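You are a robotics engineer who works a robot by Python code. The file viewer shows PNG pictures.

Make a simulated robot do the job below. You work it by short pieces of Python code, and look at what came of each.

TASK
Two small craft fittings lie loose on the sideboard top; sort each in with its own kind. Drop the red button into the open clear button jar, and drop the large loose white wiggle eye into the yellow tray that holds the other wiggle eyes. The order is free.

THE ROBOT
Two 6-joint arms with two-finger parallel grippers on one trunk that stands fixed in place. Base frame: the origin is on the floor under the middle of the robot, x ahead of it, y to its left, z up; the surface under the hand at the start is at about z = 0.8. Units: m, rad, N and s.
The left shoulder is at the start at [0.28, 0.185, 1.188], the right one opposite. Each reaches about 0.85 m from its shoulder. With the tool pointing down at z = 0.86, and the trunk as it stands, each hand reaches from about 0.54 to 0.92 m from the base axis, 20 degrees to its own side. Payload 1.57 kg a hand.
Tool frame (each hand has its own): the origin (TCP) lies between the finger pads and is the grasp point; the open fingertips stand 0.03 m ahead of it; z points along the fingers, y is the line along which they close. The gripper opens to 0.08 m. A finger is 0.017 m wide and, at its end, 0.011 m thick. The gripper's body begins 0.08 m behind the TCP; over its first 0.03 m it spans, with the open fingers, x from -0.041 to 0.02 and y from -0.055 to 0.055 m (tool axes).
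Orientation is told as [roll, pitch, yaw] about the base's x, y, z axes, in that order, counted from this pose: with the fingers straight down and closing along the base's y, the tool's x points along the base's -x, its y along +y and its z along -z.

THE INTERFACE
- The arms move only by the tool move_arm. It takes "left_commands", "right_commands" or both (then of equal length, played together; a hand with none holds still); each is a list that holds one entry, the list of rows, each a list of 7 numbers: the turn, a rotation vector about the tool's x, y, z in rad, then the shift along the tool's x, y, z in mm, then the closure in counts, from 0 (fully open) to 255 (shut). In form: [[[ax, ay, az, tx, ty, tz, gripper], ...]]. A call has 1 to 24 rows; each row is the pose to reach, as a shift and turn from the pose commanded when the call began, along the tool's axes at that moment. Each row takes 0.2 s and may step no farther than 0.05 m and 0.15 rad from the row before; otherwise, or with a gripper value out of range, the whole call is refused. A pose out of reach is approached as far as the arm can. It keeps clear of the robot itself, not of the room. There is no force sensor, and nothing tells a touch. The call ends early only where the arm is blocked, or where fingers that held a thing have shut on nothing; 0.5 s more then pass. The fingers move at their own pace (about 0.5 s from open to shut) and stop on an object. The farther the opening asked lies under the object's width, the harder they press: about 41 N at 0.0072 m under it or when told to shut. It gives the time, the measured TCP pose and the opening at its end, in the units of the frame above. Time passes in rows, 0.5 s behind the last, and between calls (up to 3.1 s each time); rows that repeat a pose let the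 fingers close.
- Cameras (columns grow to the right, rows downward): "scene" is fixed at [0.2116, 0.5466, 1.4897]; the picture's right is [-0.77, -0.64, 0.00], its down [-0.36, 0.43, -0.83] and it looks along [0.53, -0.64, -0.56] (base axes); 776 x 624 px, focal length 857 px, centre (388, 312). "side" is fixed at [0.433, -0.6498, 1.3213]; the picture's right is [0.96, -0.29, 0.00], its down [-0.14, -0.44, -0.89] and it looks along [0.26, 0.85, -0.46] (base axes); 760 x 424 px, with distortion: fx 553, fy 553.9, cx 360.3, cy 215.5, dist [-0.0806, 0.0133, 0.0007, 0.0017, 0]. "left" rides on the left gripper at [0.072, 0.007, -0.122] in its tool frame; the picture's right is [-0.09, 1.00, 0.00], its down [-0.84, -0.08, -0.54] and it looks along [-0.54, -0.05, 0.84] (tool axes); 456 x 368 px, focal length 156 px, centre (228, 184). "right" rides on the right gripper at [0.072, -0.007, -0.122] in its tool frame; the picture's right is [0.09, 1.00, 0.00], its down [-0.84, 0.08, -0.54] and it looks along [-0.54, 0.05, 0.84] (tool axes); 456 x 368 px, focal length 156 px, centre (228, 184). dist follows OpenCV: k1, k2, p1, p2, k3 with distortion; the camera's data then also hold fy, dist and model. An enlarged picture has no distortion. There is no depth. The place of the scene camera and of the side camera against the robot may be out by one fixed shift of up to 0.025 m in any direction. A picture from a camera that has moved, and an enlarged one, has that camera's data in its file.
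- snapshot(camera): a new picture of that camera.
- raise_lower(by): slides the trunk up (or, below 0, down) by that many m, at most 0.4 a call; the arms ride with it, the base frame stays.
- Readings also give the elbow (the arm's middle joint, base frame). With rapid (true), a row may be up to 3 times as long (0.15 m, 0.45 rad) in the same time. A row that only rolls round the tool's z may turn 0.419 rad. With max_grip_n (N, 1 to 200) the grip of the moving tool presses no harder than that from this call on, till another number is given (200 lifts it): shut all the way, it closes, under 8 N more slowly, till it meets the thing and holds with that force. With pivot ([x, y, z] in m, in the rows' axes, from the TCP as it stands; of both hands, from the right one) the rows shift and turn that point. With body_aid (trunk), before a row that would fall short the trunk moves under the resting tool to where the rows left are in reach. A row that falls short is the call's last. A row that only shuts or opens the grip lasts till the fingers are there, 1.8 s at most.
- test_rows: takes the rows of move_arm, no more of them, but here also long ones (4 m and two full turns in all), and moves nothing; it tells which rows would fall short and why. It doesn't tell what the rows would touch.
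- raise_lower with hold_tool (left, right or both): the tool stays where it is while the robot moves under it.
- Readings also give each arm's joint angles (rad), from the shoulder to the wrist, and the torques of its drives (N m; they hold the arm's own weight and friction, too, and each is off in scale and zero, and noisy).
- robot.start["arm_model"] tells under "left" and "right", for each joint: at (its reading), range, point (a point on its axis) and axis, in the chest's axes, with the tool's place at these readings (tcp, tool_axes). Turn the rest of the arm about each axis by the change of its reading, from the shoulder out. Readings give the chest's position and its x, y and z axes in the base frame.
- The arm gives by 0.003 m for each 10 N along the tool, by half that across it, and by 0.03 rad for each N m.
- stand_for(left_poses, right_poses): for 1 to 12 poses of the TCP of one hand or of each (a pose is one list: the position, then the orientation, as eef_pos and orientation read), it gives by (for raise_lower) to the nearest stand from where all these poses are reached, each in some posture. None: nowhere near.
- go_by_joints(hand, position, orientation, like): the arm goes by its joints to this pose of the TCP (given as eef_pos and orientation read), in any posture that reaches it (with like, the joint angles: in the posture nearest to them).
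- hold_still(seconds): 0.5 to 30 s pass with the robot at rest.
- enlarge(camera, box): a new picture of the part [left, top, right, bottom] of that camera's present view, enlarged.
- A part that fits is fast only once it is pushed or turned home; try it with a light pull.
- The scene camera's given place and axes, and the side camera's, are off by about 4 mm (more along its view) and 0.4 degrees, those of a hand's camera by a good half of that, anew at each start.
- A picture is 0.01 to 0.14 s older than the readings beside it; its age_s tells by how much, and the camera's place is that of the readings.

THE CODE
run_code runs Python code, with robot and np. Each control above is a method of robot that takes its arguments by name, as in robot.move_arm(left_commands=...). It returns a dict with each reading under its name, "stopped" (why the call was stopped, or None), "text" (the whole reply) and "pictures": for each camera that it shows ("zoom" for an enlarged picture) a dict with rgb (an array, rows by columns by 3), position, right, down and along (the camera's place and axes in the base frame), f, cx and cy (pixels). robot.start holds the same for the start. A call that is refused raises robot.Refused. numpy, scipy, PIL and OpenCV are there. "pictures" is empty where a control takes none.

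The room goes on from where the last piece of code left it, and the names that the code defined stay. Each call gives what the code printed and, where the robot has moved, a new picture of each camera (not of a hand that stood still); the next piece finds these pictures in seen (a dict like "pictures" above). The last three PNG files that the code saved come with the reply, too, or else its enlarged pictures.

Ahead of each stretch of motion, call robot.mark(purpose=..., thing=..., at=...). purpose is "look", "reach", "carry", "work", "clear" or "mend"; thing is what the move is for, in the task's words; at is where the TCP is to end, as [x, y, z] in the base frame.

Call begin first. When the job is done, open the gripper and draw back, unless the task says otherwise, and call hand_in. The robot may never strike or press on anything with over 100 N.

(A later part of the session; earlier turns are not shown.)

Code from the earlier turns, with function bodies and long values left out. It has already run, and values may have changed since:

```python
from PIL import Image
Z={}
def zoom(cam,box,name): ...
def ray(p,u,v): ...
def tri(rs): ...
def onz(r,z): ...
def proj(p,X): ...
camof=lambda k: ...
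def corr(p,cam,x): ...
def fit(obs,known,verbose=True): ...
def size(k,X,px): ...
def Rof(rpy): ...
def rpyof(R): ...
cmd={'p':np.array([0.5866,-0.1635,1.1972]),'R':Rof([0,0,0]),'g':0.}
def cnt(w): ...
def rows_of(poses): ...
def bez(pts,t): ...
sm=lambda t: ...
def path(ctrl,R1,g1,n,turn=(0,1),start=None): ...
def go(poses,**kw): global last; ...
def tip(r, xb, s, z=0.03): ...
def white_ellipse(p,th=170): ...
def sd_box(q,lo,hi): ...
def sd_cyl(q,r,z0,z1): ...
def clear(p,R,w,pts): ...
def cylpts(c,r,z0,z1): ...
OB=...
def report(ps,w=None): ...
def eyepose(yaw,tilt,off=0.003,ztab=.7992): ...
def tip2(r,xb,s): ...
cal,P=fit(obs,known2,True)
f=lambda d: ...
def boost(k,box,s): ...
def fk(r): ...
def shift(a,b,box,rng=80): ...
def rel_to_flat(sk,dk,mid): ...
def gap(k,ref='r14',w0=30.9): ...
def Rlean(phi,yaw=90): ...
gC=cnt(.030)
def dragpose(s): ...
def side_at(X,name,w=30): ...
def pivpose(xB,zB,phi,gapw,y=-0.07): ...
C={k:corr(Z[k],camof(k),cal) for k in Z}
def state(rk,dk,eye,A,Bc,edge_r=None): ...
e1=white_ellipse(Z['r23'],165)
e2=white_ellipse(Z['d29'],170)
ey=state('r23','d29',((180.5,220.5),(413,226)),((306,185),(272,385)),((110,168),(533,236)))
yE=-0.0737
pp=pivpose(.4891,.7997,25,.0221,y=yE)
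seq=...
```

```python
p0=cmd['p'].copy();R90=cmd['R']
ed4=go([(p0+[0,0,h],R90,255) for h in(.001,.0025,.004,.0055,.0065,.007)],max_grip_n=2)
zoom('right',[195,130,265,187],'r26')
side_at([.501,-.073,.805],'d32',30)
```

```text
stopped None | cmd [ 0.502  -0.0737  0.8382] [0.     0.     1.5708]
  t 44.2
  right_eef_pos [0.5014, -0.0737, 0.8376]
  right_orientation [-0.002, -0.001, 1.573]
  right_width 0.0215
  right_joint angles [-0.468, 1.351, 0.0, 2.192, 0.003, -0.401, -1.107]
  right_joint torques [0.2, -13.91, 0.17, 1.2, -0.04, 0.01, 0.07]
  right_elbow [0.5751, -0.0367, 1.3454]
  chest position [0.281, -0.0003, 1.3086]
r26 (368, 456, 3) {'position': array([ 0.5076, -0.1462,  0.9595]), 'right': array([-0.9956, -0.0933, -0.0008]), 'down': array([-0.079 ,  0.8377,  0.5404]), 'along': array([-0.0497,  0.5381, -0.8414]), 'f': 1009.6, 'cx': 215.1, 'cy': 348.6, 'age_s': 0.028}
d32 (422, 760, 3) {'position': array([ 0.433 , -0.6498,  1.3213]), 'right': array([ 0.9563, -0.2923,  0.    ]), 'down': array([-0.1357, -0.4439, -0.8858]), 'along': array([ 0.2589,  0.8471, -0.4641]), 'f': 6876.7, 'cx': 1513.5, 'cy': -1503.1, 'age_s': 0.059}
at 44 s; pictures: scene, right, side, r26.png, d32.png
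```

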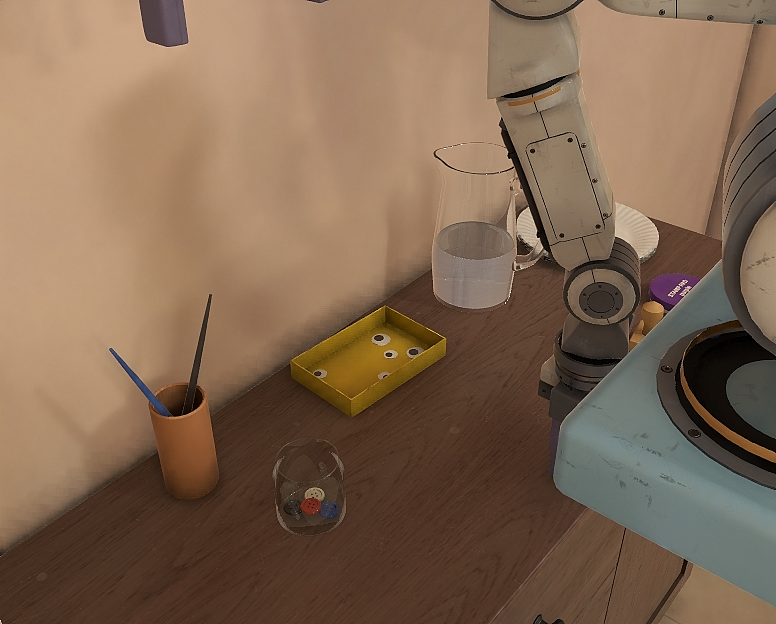

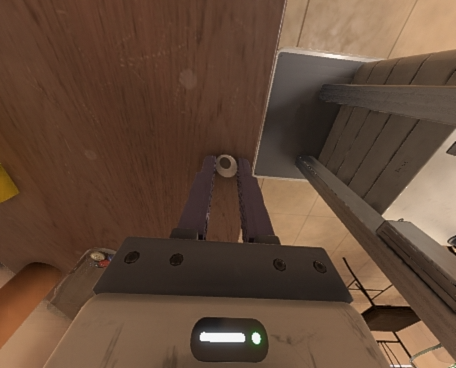

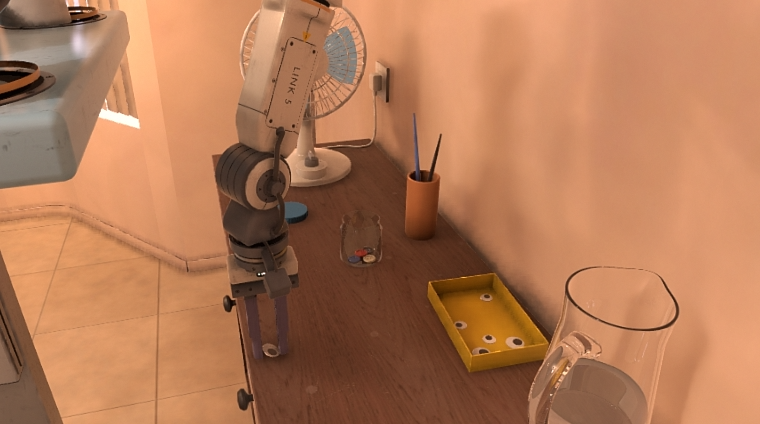

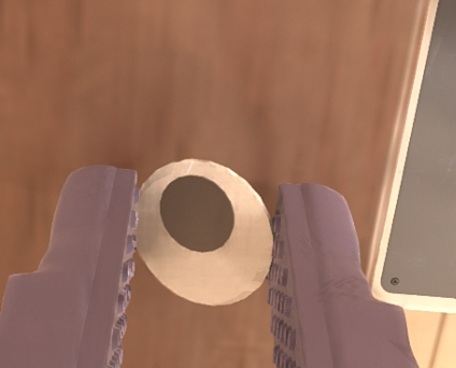

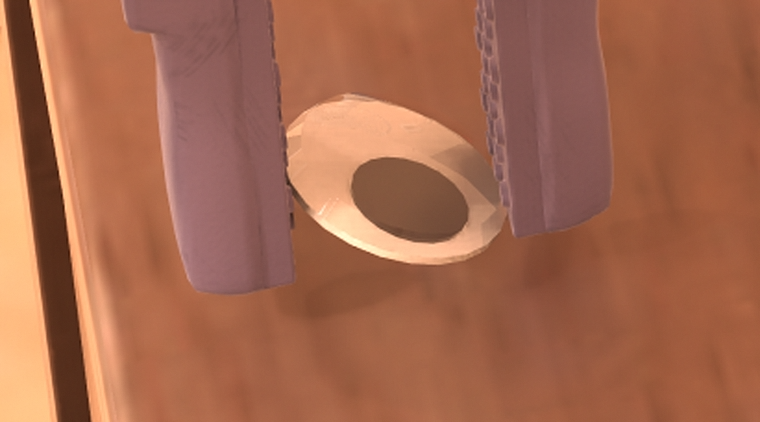

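```python
zoom('right',[195,130,265,187],'r27')
s1=shift(Z['r25']['rgb'],Z['r27']['rgb'],(150,165,250,262),20);print('creep px',s1)
C={k:corr(Z[k],camof(k),cal) for k in Z}
print('e4',onz(ray(C['d3'],274,225),.802))
sc=corr(robot.start['pictures']['scene'],'scene',cal);print('pitcher',onz(ray(sc,472,284),.7985))
pD=np.array([0.806,-0.064,0.8405]);p0=cmd['p']
ps=path([p0+[.01,0,.05],[.66,-.07,.885],[pD[0]-.01,pD[1],.91],[pD[0],pD[1],.90],pD],R90,255,18)
report(ps[8:])
t=robot.test_rows(right_commands=[rows_of(ps)])['text'];print(t)
if np.hypot(*s1[0])<1.5 and 'every row' in t and min(clear(p,R,.022,OB['tray']) for p,R,g in ps)>.012:
    robot.mark(purpose='carry',thing='large loose white wiggle eye',at=[float(v) for v in pD])
    go(ps)
    zoom('right',[165,105,295,210],'r28')
    zoom('side',[400,260,580,380],'d33')
    zoom('scene',[280,290,460,430],'s30')
```

```text
r27 (368, 456, 3) {'position': array([ 0.5076, -0.1462,  0.9595]), 'right': array([-0.9956, -0.0933, -0.0008]), 'down': array([-0.079 ,  0.8377,  0.5404]), 'along': array([-0.0497,  0.5381, -0.8414]), 'f': 1009.6, 'cx': 215.1, 'cy': 348.6, 'age_s': 0.028}
creep px (array([-0.3973, -0.0005]), 0.9960349798202515)
e4 [ 0.7716 -0.0893  0.802 ]
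pitcher [ 0.8157 -0.3397  0.7985]
[ 0.6644 -0.069   0.8898] {'brush': 0.194, 'cup': 0.217, 'jar': 0.154, 'wall': 0.166, 'tray': 0.082}
[ 0.6936 -0.068   0.8923] {'brush': 0.176, 'cup': 0.204, 'jar': 0.153, 'wall': 0.136, 'tray': 0.058}
[ 0.7222 -0.067   0.8937] {'brush': 0.161, 'cup': 0.193, 'jar': 0.153, 'wall': 0.108, 'tray': 0.041}
[ 0.7493 -0.066   0.8936] {'brush': 0.15, 'cup': 0.185, 'jar': 0.156, 'wall': 0.081, 'tray': 0.037}
[ 0.7741 -0.0651  0.8907] {'brush': 0.145, 'cup': 0.18, 'jar': 0.159, 'wall': 0.056, 'tray': 0.036}
[ 0.7942 -0.0644  0.882 ] {'brush': 0.143, 'cup': 0.176, 'jar': 0.16, 'wall': 0.036, 'tray': 0.04}
[ 0.8037 -0.0641  0.8665] {'brush': 0.143, 'cup': 0.173, 'jar': 0.157, 'wall': 0.026, 'tray': 0.042}
[ 0.8057 -0.064   0.8526] {'brush': 0.139, 'cup': 0.171, 'jar': 0.152, 'wall': 0.024, 'tray': 0.043}
[ 0.806  -0.064   0.8437] {'brush': 0.138, 'cup': 0.171, 'jar': 0.149, 'wall': 0.024, 'tray': 0.042}
[ 0.806  -0.064   0.8405] {'brush': 0.137, 'cup': 0.171, 'jar': 0.148, 'wall': 0.024, 'tray': 0.041}
every row is in reach
stopped None | cmd [ 0.806  -0.064   0.8405] [0.     0.     1.5708]
  t 48.1
  right_eef_pos [0.8048, -0.0663, 0.8411]
  right_orientation [-0.002, -0.001, 1.573]
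  right_width 0.0215
  right_joint angles [-0.225, 1.573, 0.0, 0.894, -0.002, 0.674, -1.344]
  right_joint torques [-0.33, -18.74, 0.25, -4.62, -0.11, -0.09, 0.13]
  right_elbow [0.5989, -0.1115, 1.2687]
  chest position [0.281, -0.0003, 1.3086]
r28 (368, 456, 3) {'position': array([ 0.812 , -0.1379,  0.9629]), 'right': array([-0.9959, -0.0903, -0.0019]), 'down': array([-0.0769,  0.8371,  0.5417]), 'along': array([-0.0473,  0.5397, -0.8406]), 'f': 548.1, 'cx': 221.0, 'cy': 276.9, 'age_s': 0.048}
d33 (422, 760, 3) {'position': array([ 0.433 , -0.6498,  1.3213]), 'right': array([ 0.9563, -0.2923,  0.    ]), 'down': array([-0.1357, -0.4439, -0.8858]), 'along': array([ 0.2589,  0.8471, -0.4641]), 'f': 1900.5, 'cx': -72.3, 'cy': -152.7, 'age_s': 0.078}
s30 (624, 776, 3) {'position': array([0.2116, 0.5466, 1.4897]), 'right': array([-0.7703, -0.6376,  0.    ]), 'down': array([-0.359 ,  0.4337, -0.8264]), 'along': array([ 0.527 , -0.6366, -0.563 ]), 'f': 3695.5, 'cx': 465.6, 'cy': 105.1, 'age_s': 0.069}
at 48 s; pictures: scene, right, side, r28.png, d33.png, s30.png
```

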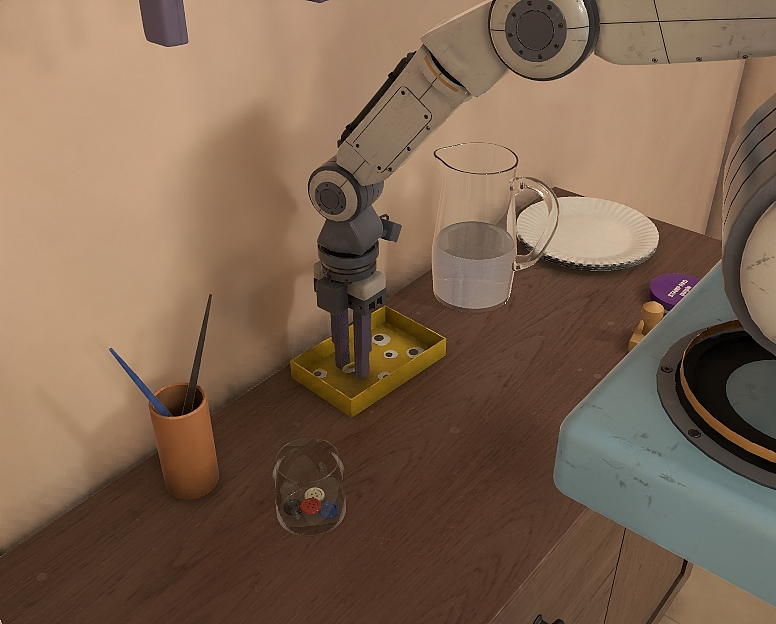

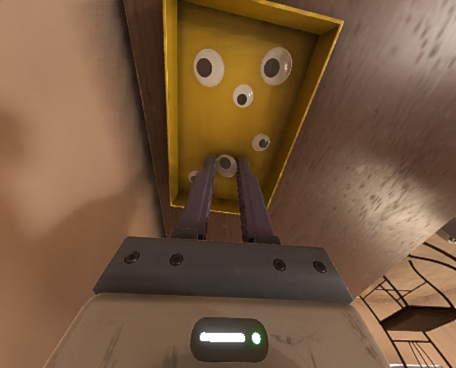

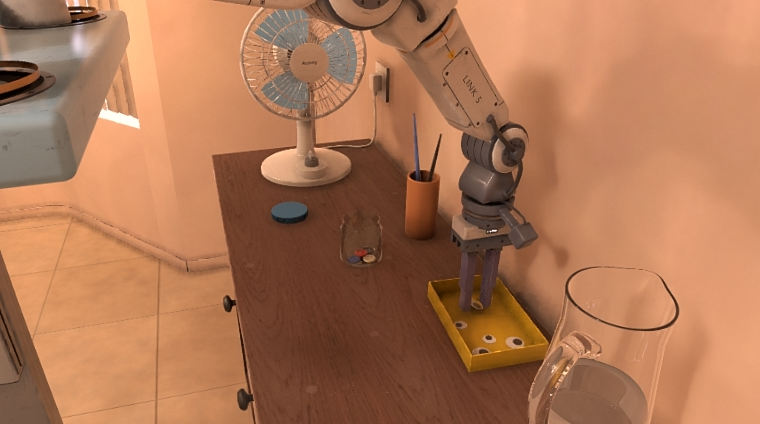

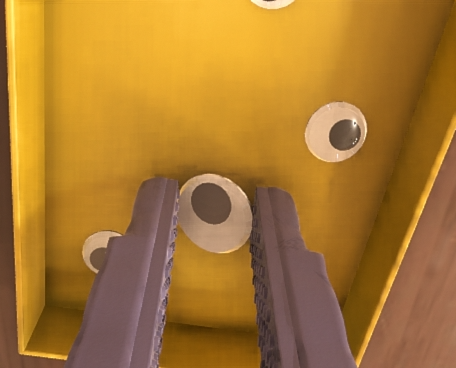

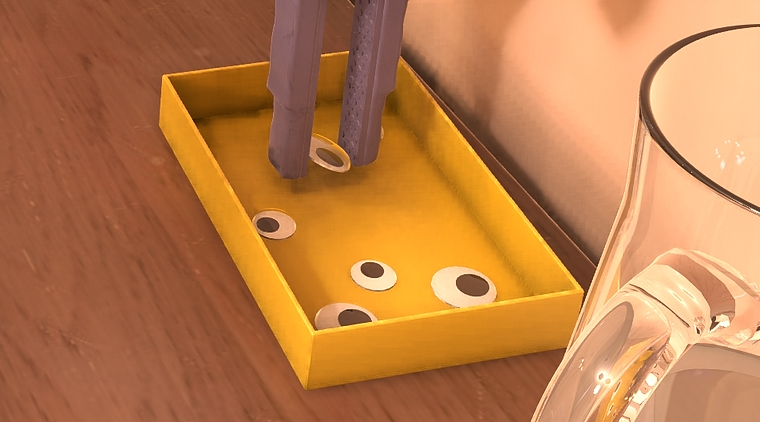

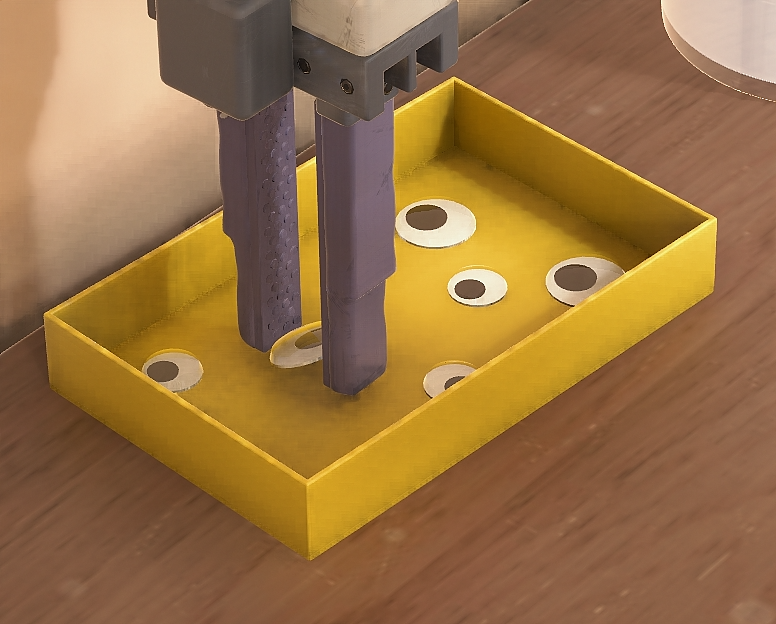

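```python
p0=cmd['p'].copy();pEnd=np.array([0.68,-0.11,1.04])
robot.mark(purpose='clear',thing='large loose white wiggle eye',at=[float(v) for v in pEnd])
st=(p0,R90,cnt(.036))
ps=[st]+path([p0+[0,0,.10],p0+[-.03,-.01,.15],pEnd],R90,0,10,turn=(.3,.9),start=st)
go(ps,max_grip_n=200)
zoom('scene',[245,410,375,545],'s32')
zoom('side',[400,260,580,380],'d34')
zoom('scene',[280,290,460,430],'s31')
```

```text
stopped None | cmd [ 0.68 -0.11  1.04] [0.     0.     1.5708]
  t 51.1
  right_eef_pos [0.6794, -0.1107, 1.0408]
  right_orientation [-0.005, -0.004, 1.569]
  right_width 0.08
  right_joint angles [-0.183, 0.773, 0.0, 1.95, 0.007, 0.412, -1.393]
  right_joint torques [0.13, -14.98, 0.25, -3.05, -0.14, 0.06, 0.13]
  right_elbow [0.5289, -0.1374, 1.5167]
  chest position [0.281, -0.0003, 1.3086]
s32 (624, 776, 3) {'position': array([0.2116, 0.5466, 1.4897]), 'right': array([-0.7703, -0.6376,  0.    ]), 'down': array([-0.359 ,  0.4337, -0.8264]), 'along': array([ 0.527 , -0.6366, -0.563 ]), 'f': 3962.2, 'cx': 748.5, 'cy': -453.0, 'age_s': 0.088}
d34 (422, 760, 3) {'position': array([ 0.433 , -0.6498,  1.3213]), 'right': array([ 0.9563, -0.2923,  0.    ]), 'down': array([-0.1357, -0.4439, -0.8858]), 'along': array([ 0.2589,  0.8471, -0.4641]), 'f': 1900.5, 'cx': -72.3, 'cy': -152.7, 'age_s': 0.097}
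s31 (624, 776, 3) {'position': array([0.2116, 0.5466, 1.4897]), 'right': array([-0.7703, -0.6376,  0.    ]), 'down': array([-0.359 ,  0.4337, -0.8264]), 'along': array([ 0.527 , -0.6366, -0.563 ]), 'f': 3695.5, 'cx': 465.6, 'cy': 105.1, 'age_s': 0.088}
at 51 s; pictures: scene, right, side, s32.png, d34.png, s31.png
```

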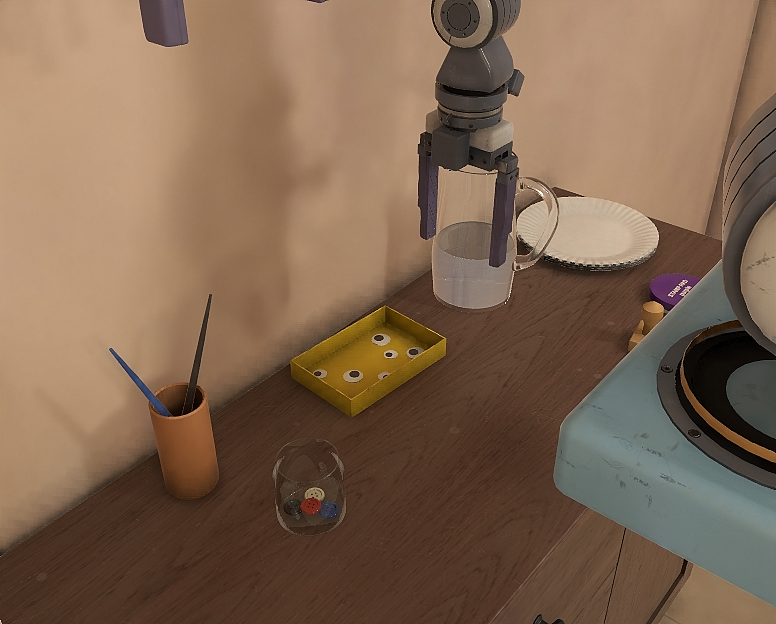

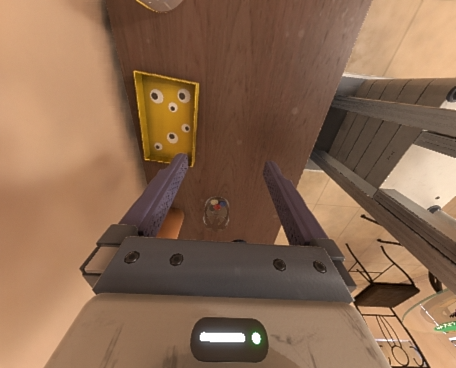

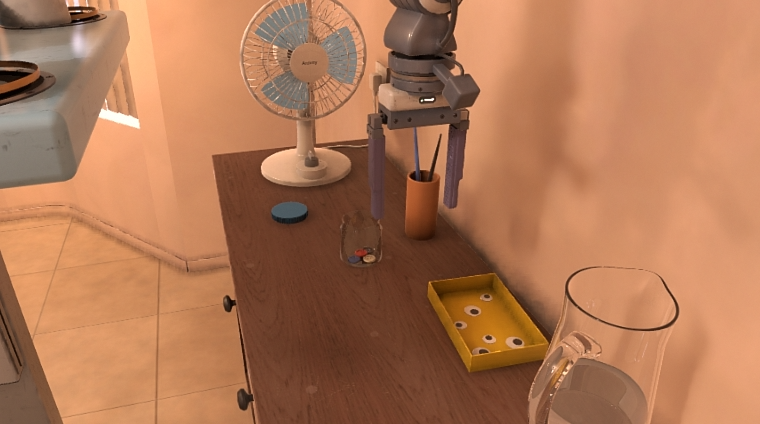

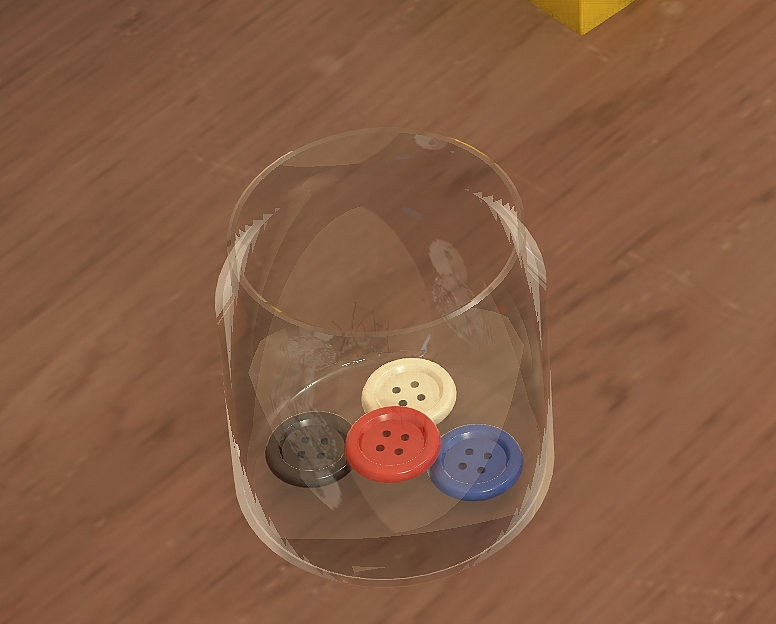

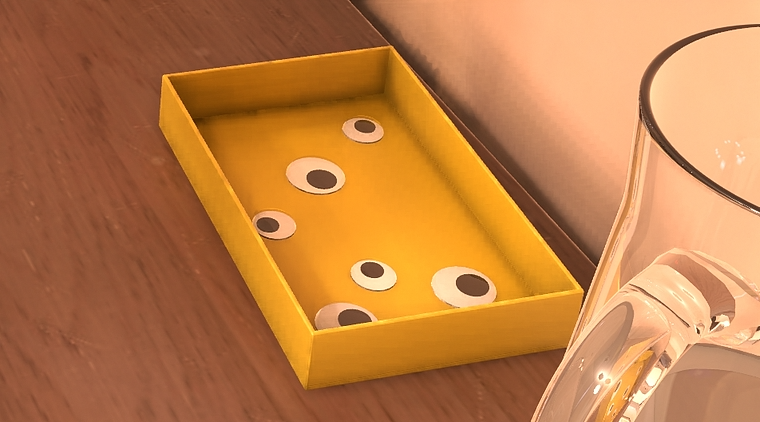

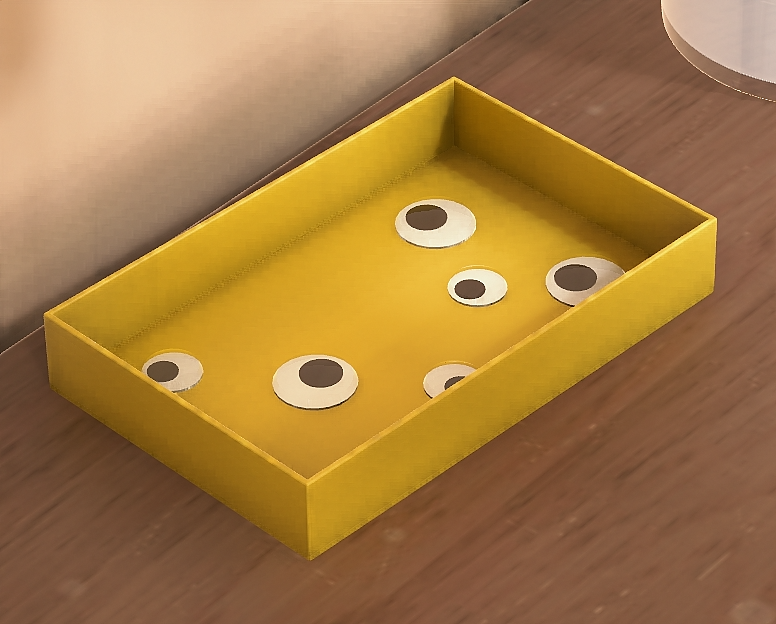

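Request:
hand_in()

```text
Handed in.
```

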